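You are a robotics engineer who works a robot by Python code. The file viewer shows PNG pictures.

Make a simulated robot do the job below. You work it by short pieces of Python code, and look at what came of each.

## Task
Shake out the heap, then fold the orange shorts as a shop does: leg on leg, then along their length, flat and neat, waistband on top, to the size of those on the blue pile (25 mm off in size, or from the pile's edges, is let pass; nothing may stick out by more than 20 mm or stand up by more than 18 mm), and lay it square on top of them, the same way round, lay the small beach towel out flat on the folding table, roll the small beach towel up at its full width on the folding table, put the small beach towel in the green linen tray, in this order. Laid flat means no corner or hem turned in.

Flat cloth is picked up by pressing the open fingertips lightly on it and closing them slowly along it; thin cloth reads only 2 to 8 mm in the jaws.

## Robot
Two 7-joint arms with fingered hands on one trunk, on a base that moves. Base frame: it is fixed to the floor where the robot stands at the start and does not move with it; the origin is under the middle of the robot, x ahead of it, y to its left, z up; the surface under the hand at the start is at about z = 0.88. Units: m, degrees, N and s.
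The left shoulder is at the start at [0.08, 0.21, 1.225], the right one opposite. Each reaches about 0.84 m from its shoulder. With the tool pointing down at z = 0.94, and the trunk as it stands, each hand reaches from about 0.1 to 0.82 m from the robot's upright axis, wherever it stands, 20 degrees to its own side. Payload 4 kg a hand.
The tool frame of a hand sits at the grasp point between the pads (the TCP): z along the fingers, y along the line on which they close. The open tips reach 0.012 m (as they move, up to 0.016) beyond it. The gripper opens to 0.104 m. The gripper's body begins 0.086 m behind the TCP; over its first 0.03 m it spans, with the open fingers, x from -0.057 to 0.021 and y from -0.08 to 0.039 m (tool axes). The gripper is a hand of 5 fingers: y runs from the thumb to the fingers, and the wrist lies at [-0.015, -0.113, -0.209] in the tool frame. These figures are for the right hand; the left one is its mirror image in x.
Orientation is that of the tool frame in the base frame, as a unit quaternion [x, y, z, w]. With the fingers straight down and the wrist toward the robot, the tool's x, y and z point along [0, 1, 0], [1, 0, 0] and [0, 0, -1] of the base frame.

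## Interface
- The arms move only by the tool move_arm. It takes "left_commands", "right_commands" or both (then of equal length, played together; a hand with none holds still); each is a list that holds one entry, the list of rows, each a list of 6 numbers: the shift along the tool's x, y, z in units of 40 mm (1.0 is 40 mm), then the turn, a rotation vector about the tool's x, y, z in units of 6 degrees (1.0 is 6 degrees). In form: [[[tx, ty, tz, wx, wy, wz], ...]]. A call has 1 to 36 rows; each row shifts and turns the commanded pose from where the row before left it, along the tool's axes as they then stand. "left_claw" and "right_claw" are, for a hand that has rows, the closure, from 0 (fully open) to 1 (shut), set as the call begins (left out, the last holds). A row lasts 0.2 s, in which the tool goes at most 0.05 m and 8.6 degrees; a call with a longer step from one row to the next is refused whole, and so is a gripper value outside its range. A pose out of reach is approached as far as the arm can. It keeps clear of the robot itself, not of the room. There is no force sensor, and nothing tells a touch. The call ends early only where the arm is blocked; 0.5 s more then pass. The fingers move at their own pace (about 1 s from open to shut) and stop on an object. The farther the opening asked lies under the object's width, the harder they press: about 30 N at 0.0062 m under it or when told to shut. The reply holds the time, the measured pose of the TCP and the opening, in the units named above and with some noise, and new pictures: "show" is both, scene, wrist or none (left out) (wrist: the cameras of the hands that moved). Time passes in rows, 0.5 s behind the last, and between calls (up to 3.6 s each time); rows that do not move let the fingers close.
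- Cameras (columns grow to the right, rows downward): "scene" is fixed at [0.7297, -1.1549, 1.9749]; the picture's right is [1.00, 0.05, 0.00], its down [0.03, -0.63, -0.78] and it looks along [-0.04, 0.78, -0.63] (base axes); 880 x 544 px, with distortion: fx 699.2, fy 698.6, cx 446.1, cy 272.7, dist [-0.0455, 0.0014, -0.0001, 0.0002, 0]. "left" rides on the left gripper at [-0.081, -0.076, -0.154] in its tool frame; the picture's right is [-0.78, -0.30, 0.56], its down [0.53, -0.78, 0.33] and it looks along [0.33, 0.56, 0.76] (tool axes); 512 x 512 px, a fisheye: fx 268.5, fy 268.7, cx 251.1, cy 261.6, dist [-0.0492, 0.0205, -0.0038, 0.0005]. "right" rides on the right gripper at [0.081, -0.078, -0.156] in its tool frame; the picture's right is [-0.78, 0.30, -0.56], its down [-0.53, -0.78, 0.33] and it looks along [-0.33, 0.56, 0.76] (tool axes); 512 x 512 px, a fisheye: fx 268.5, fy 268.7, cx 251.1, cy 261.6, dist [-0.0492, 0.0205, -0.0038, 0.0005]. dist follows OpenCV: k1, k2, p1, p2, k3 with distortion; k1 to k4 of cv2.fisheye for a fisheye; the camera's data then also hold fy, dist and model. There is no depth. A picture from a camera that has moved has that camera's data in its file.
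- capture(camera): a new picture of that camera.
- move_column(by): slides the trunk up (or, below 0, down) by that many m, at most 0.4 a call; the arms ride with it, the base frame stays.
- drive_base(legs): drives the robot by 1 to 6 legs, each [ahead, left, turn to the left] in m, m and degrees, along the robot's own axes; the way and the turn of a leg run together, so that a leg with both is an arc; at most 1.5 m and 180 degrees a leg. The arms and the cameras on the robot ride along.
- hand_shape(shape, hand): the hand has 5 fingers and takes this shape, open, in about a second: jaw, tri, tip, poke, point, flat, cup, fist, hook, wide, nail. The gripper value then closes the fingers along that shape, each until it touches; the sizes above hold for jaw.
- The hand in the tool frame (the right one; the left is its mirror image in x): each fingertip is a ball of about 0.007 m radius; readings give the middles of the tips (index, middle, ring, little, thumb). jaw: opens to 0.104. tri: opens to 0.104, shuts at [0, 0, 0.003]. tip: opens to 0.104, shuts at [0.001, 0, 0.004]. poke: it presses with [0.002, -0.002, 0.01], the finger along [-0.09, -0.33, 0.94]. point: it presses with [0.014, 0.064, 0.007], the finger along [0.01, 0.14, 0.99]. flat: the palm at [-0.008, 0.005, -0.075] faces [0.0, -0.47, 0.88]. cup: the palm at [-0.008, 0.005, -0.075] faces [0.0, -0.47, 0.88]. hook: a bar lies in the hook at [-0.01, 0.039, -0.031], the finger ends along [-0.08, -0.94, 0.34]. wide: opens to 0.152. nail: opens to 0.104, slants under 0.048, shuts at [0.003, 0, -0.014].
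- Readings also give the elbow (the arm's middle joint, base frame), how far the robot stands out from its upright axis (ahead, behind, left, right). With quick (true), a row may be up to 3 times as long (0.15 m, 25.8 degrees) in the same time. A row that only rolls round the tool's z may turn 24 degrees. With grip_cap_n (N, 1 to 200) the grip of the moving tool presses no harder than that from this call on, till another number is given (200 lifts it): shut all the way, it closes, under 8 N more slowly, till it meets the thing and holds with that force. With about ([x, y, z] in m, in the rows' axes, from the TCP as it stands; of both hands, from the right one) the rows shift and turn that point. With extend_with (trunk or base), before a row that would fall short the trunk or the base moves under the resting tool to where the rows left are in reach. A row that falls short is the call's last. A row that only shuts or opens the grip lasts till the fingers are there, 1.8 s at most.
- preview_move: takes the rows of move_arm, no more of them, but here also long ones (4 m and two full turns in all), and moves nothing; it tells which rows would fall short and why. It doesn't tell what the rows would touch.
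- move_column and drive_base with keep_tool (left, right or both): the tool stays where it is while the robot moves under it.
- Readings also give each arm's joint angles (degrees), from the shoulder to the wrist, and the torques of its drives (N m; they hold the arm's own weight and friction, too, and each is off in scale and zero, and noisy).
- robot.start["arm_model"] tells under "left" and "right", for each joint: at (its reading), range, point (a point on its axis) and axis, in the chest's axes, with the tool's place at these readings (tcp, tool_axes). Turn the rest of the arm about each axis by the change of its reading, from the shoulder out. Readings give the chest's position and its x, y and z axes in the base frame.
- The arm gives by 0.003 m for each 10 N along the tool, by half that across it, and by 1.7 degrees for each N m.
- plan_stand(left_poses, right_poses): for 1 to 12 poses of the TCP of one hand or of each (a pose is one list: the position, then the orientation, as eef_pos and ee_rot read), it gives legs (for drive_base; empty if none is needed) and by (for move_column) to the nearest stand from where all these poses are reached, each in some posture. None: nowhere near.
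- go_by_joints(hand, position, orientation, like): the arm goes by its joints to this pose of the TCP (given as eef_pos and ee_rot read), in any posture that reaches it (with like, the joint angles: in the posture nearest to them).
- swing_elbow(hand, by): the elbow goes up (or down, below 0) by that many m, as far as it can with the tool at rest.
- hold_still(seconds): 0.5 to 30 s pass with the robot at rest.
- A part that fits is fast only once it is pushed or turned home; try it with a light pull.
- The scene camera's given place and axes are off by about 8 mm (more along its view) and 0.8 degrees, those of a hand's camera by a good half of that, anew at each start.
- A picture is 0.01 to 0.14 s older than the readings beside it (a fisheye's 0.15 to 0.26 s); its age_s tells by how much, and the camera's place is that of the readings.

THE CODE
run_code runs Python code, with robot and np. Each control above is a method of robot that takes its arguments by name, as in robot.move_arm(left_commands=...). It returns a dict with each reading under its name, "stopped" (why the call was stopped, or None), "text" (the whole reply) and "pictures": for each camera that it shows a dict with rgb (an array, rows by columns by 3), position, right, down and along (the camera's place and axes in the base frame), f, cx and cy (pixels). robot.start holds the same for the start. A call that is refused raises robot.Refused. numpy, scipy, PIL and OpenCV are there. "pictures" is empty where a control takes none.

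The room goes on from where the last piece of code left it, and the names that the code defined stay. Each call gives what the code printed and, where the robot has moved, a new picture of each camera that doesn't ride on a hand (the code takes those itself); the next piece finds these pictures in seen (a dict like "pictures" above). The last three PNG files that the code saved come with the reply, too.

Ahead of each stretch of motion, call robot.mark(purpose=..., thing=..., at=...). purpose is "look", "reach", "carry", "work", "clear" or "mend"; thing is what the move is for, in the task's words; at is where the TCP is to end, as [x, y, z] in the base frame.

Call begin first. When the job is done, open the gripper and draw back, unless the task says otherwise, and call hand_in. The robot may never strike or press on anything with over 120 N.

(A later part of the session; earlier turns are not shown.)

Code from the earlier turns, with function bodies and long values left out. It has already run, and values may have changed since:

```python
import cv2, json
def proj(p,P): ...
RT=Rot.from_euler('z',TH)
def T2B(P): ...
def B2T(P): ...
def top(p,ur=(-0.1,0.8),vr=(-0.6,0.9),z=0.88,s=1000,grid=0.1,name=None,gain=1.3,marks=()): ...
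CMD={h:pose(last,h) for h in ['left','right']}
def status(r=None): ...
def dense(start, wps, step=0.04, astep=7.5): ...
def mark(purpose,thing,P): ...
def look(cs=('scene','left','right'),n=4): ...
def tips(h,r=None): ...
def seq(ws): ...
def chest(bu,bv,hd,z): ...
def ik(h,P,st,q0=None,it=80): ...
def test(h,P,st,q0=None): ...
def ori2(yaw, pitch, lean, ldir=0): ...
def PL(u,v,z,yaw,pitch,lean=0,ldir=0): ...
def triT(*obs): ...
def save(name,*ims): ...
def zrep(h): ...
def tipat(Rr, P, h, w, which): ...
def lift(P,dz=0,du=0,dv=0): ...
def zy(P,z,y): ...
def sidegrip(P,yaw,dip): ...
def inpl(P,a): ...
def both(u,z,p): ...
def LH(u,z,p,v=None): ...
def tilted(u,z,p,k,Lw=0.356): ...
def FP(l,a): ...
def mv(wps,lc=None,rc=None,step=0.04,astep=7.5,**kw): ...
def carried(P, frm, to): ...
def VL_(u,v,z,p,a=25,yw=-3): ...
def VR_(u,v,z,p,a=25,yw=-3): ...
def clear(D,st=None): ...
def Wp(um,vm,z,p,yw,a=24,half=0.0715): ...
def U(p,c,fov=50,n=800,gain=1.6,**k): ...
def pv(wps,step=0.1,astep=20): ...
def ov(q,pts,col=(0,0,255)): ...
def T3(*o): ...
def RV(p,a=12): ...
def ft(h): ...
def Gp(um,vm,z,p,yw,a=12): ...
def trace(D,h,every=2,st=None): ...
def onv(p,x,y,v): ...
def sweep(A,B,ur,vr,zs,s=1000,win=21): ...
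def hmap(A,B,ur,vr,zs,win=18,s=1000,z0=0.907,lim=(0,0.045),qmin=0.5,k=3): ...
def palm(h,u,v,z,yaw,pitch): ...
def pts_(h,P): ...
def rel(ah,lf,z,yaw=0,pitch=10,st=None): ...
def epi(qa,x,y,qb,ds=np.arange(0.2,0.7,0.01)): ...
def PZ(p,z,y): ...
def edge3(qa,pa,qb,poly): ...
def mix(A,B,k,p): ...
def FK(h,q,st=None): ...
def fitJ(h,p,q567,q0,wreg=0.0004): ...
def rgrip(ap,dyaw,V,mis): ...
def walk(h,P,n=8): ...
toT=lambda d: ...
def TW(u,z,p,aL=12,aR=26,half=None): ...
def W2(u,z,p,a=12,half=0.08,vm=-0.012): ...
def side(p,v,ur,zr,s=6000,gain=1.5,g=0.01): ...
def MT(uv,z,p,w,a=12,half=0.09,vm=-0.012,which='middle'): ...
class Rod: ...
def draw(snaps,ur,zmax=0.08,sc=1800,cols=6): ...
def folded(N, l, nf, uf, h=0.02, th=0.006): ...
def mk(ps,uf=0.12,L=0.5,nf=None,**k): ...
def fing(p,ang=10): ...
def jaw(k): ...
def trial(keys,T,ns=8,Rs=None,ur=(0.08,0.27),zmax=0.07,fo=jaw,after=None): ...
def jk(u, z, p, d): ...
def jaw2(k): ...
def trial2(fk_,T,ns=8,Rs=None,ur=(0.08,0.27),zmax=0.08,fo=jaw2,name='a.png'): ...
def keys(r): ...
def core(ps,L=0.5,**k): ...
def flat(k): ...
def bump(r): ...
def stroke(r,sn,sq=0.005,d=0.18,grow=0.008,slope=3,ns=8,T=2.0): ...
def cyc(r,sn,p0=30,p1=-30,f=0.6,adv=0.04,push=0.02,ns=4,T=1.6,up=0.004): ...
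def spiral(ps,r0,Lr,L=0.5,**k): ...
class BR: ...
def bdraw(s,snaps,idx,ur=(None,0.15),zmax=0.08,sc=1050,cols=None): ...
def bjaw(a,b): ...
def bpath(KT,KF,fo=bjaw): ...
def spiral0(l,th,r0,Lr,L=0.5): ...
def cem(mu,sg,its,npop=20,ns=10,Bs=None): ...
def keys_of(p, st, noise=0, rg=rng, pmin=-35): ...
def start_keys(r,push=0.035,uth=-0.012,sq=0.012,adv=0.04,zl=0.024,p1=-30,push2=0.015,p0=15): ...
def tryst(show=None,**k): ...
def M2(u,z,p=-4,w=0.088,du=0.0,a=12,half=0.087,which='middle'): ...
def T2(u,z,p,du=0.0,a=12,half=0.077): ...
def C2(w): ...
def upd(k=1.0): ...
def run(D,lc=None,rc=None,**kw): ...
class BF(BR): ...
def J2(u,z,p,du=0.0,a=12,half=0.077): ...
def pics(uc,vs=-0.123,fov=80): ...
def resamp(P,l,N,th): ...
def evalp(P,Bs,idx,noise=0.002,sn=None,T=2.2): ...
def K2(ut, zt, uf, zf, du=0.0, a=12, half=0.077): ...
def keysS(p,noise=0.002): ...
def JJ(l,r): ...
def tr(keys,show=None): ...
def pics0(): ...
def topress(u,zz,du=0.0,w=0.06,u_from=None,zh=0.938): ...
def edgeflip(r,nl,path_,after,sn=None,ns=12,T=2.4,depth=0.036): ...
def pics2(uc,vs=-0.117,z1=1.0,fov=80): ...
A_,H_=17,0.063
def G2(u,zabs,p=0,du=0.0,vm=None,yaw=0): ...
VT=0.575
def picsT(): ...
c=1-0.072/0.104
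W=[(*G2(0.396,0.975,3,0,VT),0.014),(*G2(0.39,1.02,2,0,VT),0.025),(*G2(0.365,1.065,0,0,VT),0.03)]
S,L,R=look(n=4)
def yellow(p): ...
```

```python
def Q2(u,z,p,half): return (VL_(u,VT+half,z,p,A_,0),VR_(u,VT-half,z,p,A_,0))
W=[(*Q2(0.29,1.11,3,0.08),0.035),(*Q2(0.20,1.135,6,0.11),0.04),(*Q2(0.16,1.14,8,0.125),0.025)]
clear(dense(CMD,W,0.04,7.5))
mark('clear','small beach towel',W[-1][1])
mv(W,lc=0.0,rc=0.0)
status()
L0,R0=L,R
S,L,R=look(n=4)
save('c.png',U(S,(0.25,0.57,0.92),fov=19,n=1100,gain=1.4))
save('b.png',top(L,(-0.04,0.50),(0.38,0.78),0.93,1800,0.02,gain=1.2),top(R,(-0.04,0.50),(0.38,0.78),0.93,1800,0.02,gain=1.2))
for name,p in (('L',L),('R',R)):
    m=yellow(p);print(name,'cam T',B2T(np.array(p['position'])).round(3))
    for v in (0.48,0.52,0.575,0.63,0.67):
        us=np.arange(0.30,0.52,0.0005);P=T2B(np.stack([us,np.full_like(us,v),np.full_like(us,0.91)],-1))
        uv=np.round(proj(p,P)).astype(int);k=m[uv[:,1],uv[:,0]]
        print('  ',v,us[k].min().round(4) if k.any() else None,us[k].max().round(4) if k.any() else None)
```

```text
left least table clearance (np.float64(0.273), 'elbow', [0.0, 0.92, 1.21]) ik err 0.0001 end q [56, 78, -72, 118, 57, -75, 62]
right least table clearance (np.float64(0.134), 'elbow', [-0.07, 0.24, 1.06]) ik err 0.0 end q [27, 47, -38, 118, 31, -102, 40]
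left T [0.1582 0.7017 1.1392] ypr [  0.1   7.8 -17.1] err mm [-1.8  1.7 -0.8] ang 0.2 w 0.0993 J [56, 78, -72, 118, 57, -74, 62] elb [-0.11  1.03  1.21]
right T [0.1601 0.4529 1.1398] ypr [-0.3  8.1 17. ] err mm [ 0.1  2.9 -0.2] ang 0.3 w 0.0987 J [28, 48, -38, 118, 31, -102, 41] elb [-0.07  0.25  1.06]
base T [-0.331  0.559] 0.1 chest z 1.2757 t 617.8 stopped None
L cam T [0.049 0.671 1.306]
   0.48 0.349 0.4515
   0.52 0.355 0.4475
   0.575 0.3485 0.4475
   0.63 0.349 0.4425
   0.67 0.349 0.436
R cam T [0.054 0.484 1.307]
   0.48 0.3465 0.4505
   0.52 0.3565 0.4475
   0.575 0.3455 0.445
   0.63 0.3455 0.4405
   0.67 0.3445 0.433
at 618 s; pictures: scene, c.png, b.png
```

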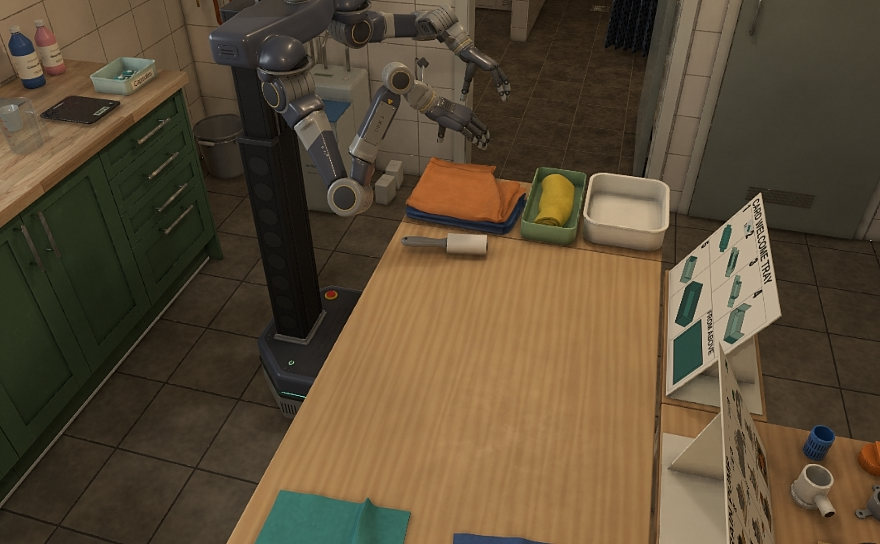

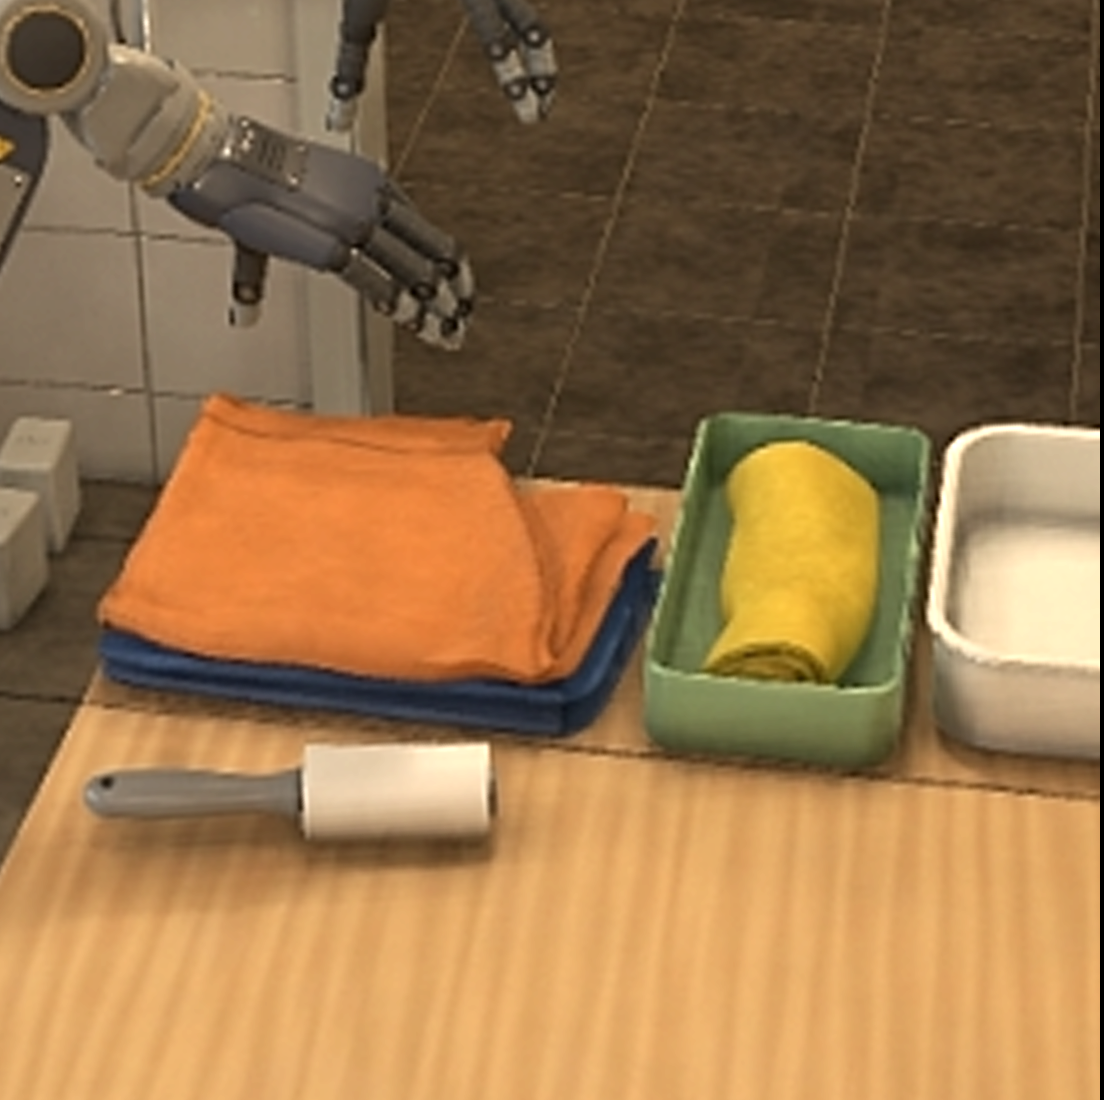

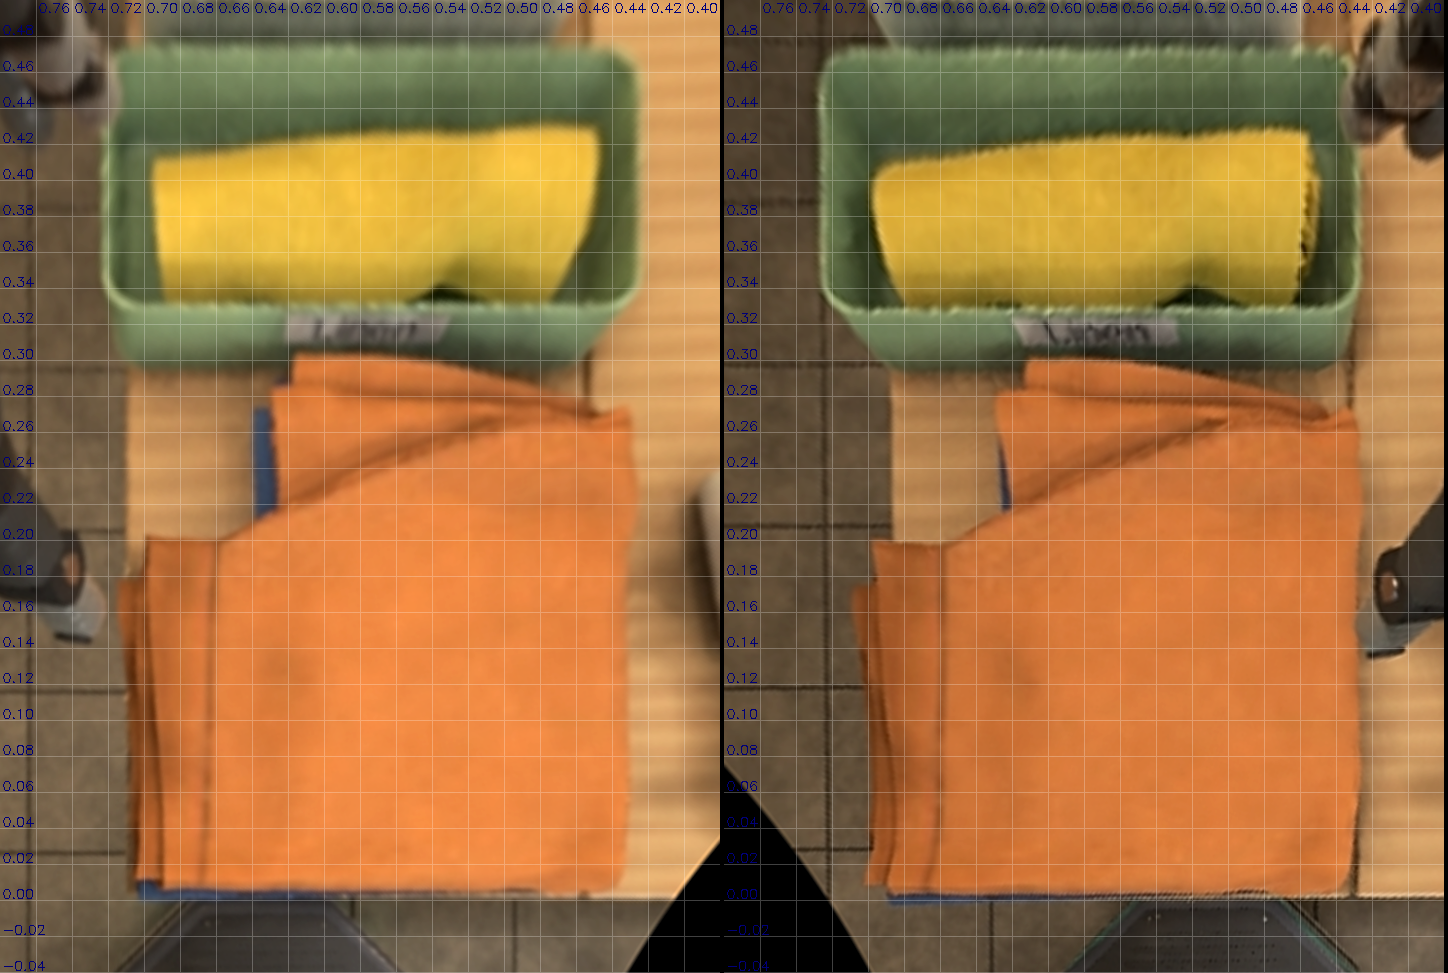

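```python
S,L,R=look(n=10)
save('c.png',side(S,0.697,(0.31,0.48),(0.875,0.975),s=5000),side(S,0.452,(0.31,0.48),(0.875,0.975),s=5000))
# visual hull of the roll from five views
views=[L,R,L0,R0,S]
def bg(p):
    h=cv2.cvtColor(p['rgb'],cv2.COLOR_RGB2HSV);return (h[...,0]>33)&(h[...,0]<75)&(h[...,1]>40)   # tray green
print([p['rgb'].dtype for p in views])
save('a.png',U(L,(0.39,0.575,0.91),fov=36,n=900,gain=1.3),U(R,(0.39,0.575,0.91),fov=36,n=900,gain=1.3))
def samp(p,P):
    uv=proj(p,P.reshape(-1,3)).reshape(P.shape[:-1]+(2,)).astype(np.float32)
    g=p['rgb'].astype(np.float32)[...,:2].mean(-1)
    return cv2.remap(g,uv[...,0],uv[...,1],cv2.INTER_CUBIC)
us=np.arange(0.33,0.46,0.001);vs=np.arange(0.43,0.72,0.001);VV,UU=np.meshgrid(vs,us)
zs=np.arange(0.895,0.965,0.001)
def hp(a): return cv2.GaussianBlur(a,(0,0),1.0)-cv2.GaussianBlur(a,(0,0),5)
for nm,(A,B) in (('now',(L,R)),('before',(L0,R0))):
    C=[]
    for z in zs:
        P=T2B(np.stack([UU,VV,np.full_like(UU,z)],-1).reshape(-1,3)).reshape(UU.shape+(3,))
        a,b=hp(samp(A,P)),hp(samp(B,P));f=lambda x:cv2.boxFilter(x,-1,(41,21))
        C.append(f(a*b)/np.sqrt(f(a*a)*f(b*b)+1e-6))
    C=np.array(C);print(nm)
    for v in (0.48,0.52,0.56,0.60,0.64,0.67):
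        j=int(round((v-0.43)*1000));print(v,[(round(zs[C[:,i,j].argmax()]-0.884,3),round(float(C[:,i,j].max()),2)) for i in (45,55,65,75,85)])
```

```text
[dtype('uint8'), dtype('uint8'), dtype('uint8'), dtype('uint8'), dtype('uint8')]
now
0.48 [(np.float64(0.054), 0.94), (np.float64(0.055), 0.98), (np.float64(0.057), 0.96), (np.float64(0.056), 0.98), (np.float64(0.047), 0.92)]
0.52 [(np.float64(0.029), 0.85), (np.float64(0.074), 0.97), (np.float64(0.064), 0.97), (np.float64(0.053), 0.98), (np.float64(0.043), 0.98)]
0.56 [(np.float64(0.08), 0.92), (np.float64(0.073), 0.96), (np.float64(0.063), 0.95), (np.float64(0.053), 0.97), (np.float64(0.042), 0.98)]
0.6 [(np.float64(0.079), 0.85), (np.float64(0.069), 0.85), (np.float64(0.059), 0.87), (np.float64(0.049), 0.93), (np.float64(0.039), 0.96)]
0.64 [(np.float64(0.072), 0.8), (np.float64(0.062), 0.83), (np.float64(0.051), 0.86), (np.float64(0.042), 0.88), (np.float64(0.033), 0.87)]
0.67 [(np.float64(0.052), 0.98), (np.float64(0.05), 0.97), (np.float64(0.049), 0.87), (np.float64(0.07), 0.89), (np.float64(0.06), 0.9)]
before
0.48 [(np.float64(0.074), 0.44), (np.float64(0.069), 0.94), (np.float64(0.065), 0.99), (np.float64(0.063), 0.9), (np.float64(0.041), 0.76)]
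0.52 [(np.float64(0.044), 0.94), (np.float64(0.011), 0.81), (np.float64(0.053), 0.76), (np.float64(0.065), 0.92), (np.float64(0.072), 0.91)]
0.56 [(np.float64(0.038), 0.81), (np.float64(0.041), 0.65), (np.float64(0.04), 0.69), (np.float64(0.078), 0.94), (np.float64(0.054), 0.94)]
0.6 [(np.float64(0.034), 0.82), (np.float64(0.034), 0.74), (np.float64(0.041), 0.81), (np.float64(0.041), 0.78), (np.float64(0.053), 0.87)]
0.64 [(np.float64(0.079), 0.36), (np.float64(0.069), 0.52), (np.float64(0.044), 0.59), (np.float64(0.066), 0.55), (np.float64(0.046), 0.64)]
0.67 [(np.float64(0.08), 0.13), (np.float64(0.071), 0.16), (np.float64(0.046), 0.25), (np.float64(0.042), 0.63), (np.float64(0.031), 0.86)]
at 618 s; pictures: c.png, a.png
```

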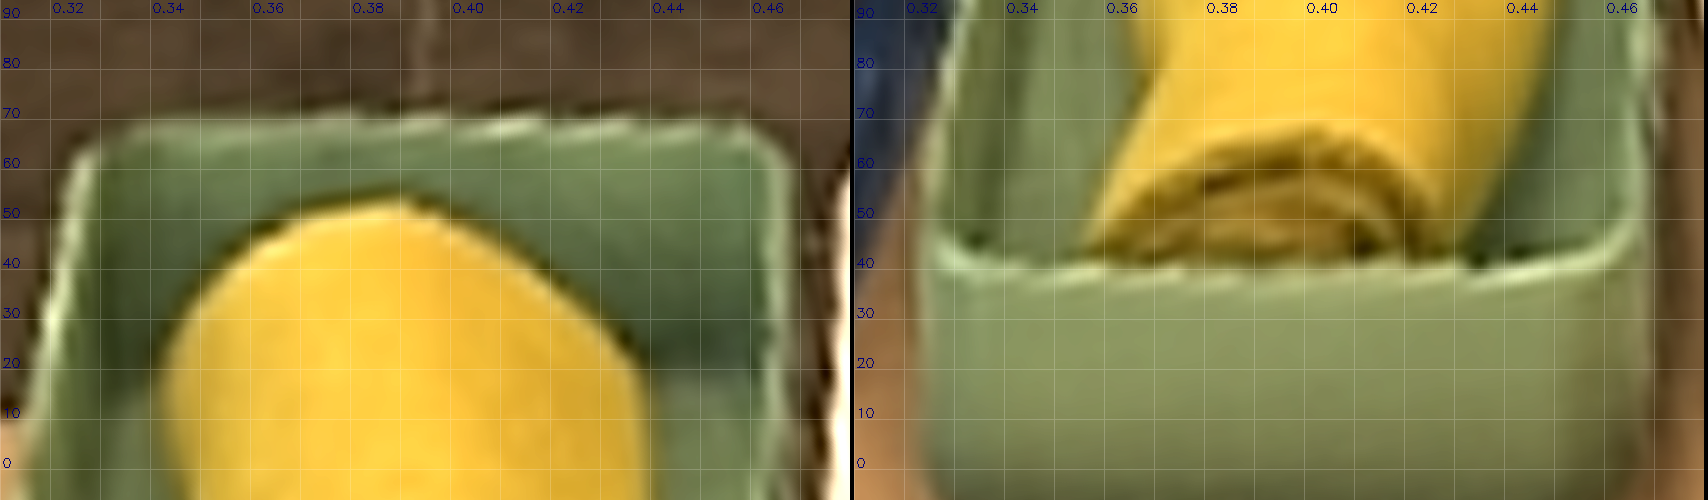

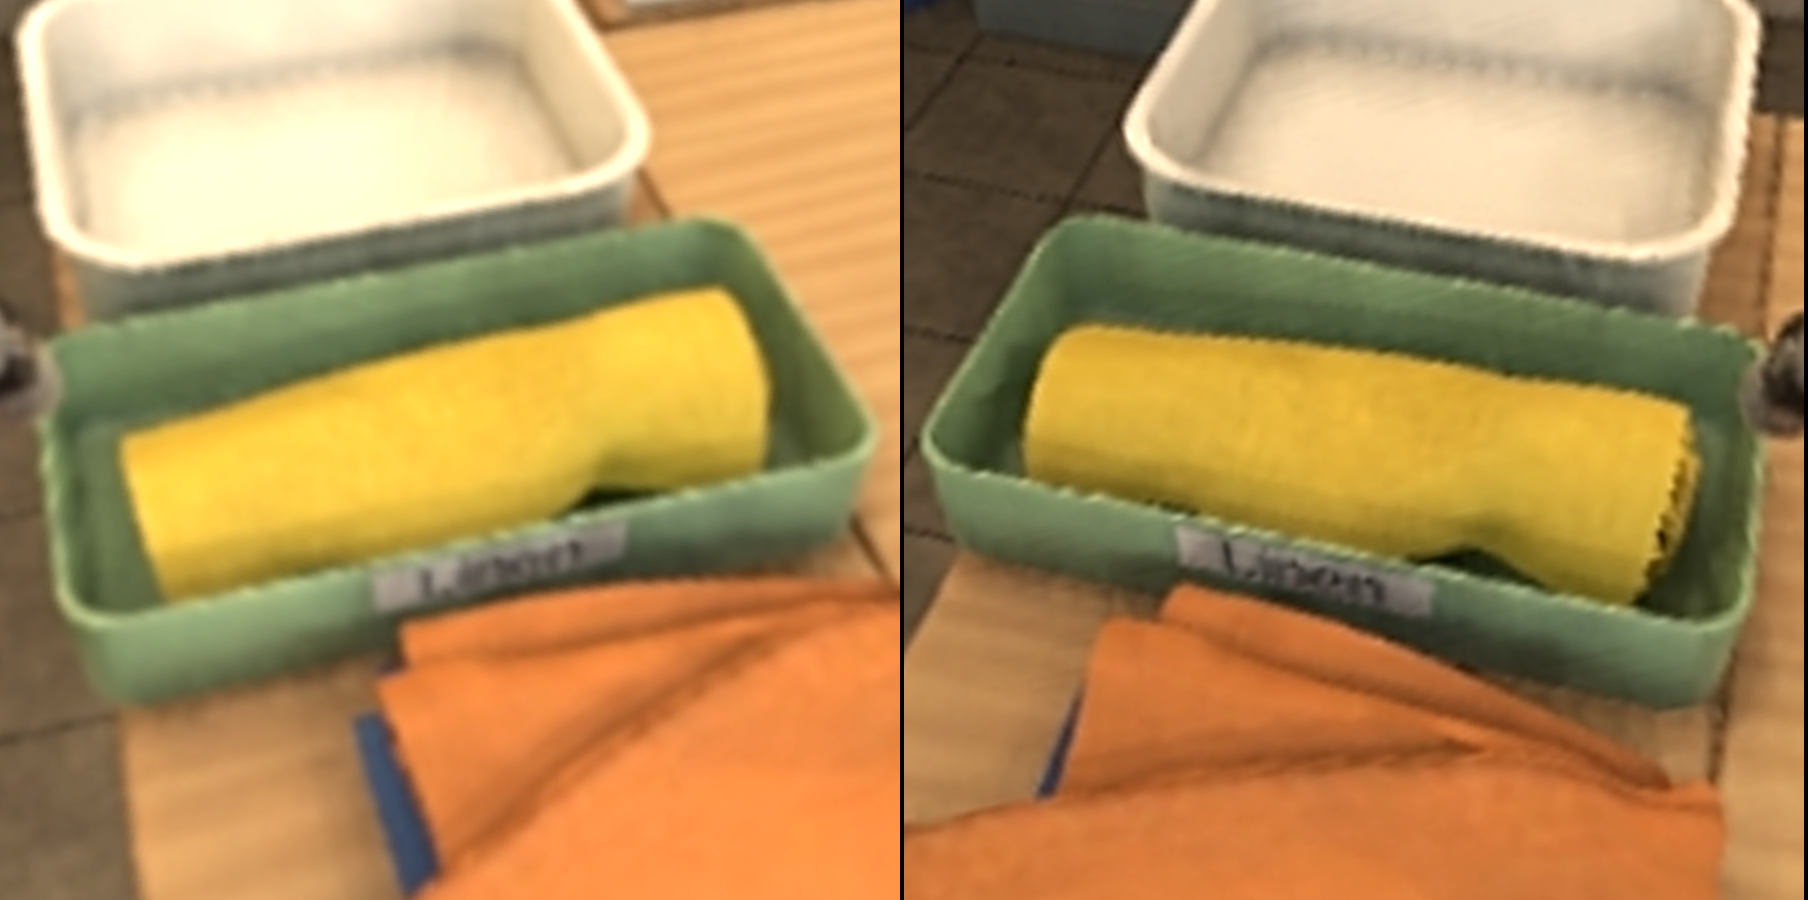

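```python
S0=robot.start['pictures']['scene']['rgb']
save('c.png',S0,S['rgb'])
status()
```

```text
left T [0.1582 0.7017 1.1392] ypr [  0.1   7.8 -17.1] err mm [-1.8  1.7 -0.8] ang 0.2 w 0.0993 J [56, 78, -72, 118, 57, -74, 62] elb [-0.11  1.03  1.21]
right T [0.1601 0.4529 1.1398] ypr [-0.3  8.1 17. ] err mm [ 0.1  2.9 -0.2] ang 0.3 w 0.0987 J [28, 48, -38, 118, 31, -102, 41] elb [-0.07  0.25  1.06]
base T [-0.331  0.559] 0.1 chest z 1.2757 t 617.8 stopped None
at 618 s; pictures: c.png
```

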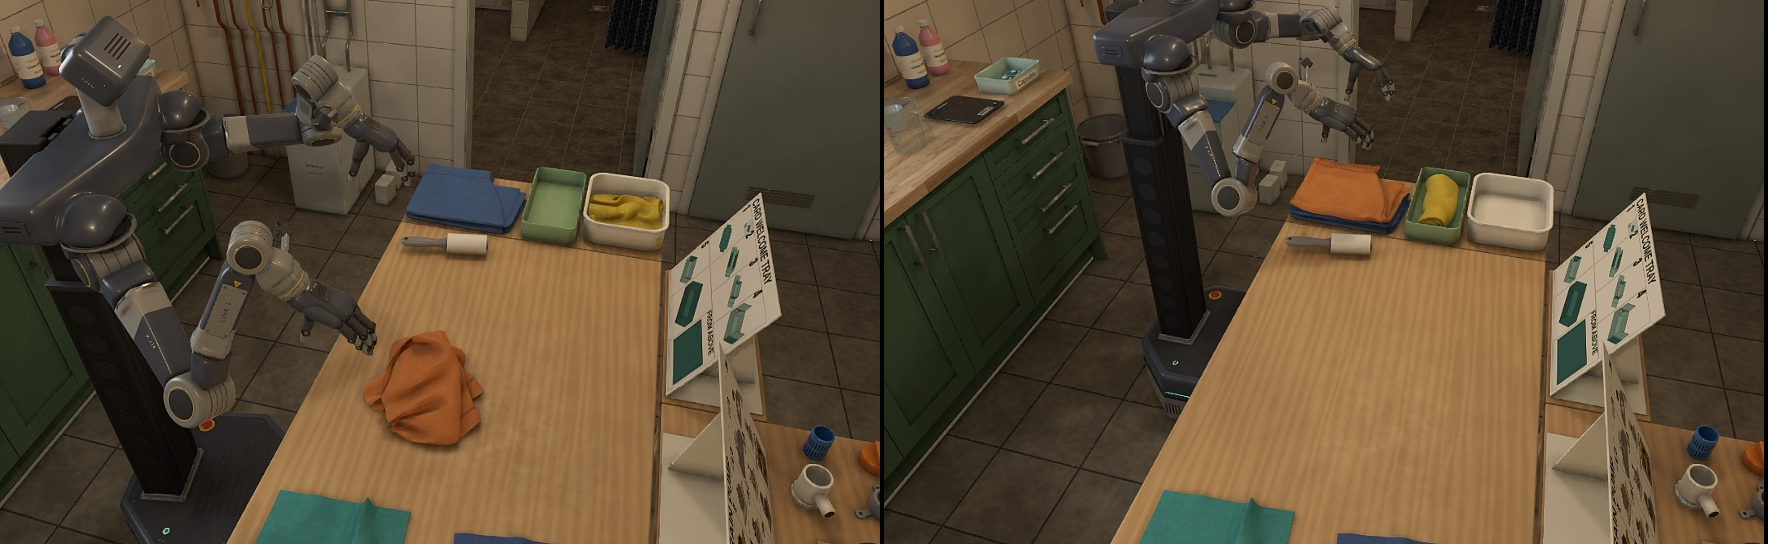

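Request:
hand_in()

```text
Handed in.
```

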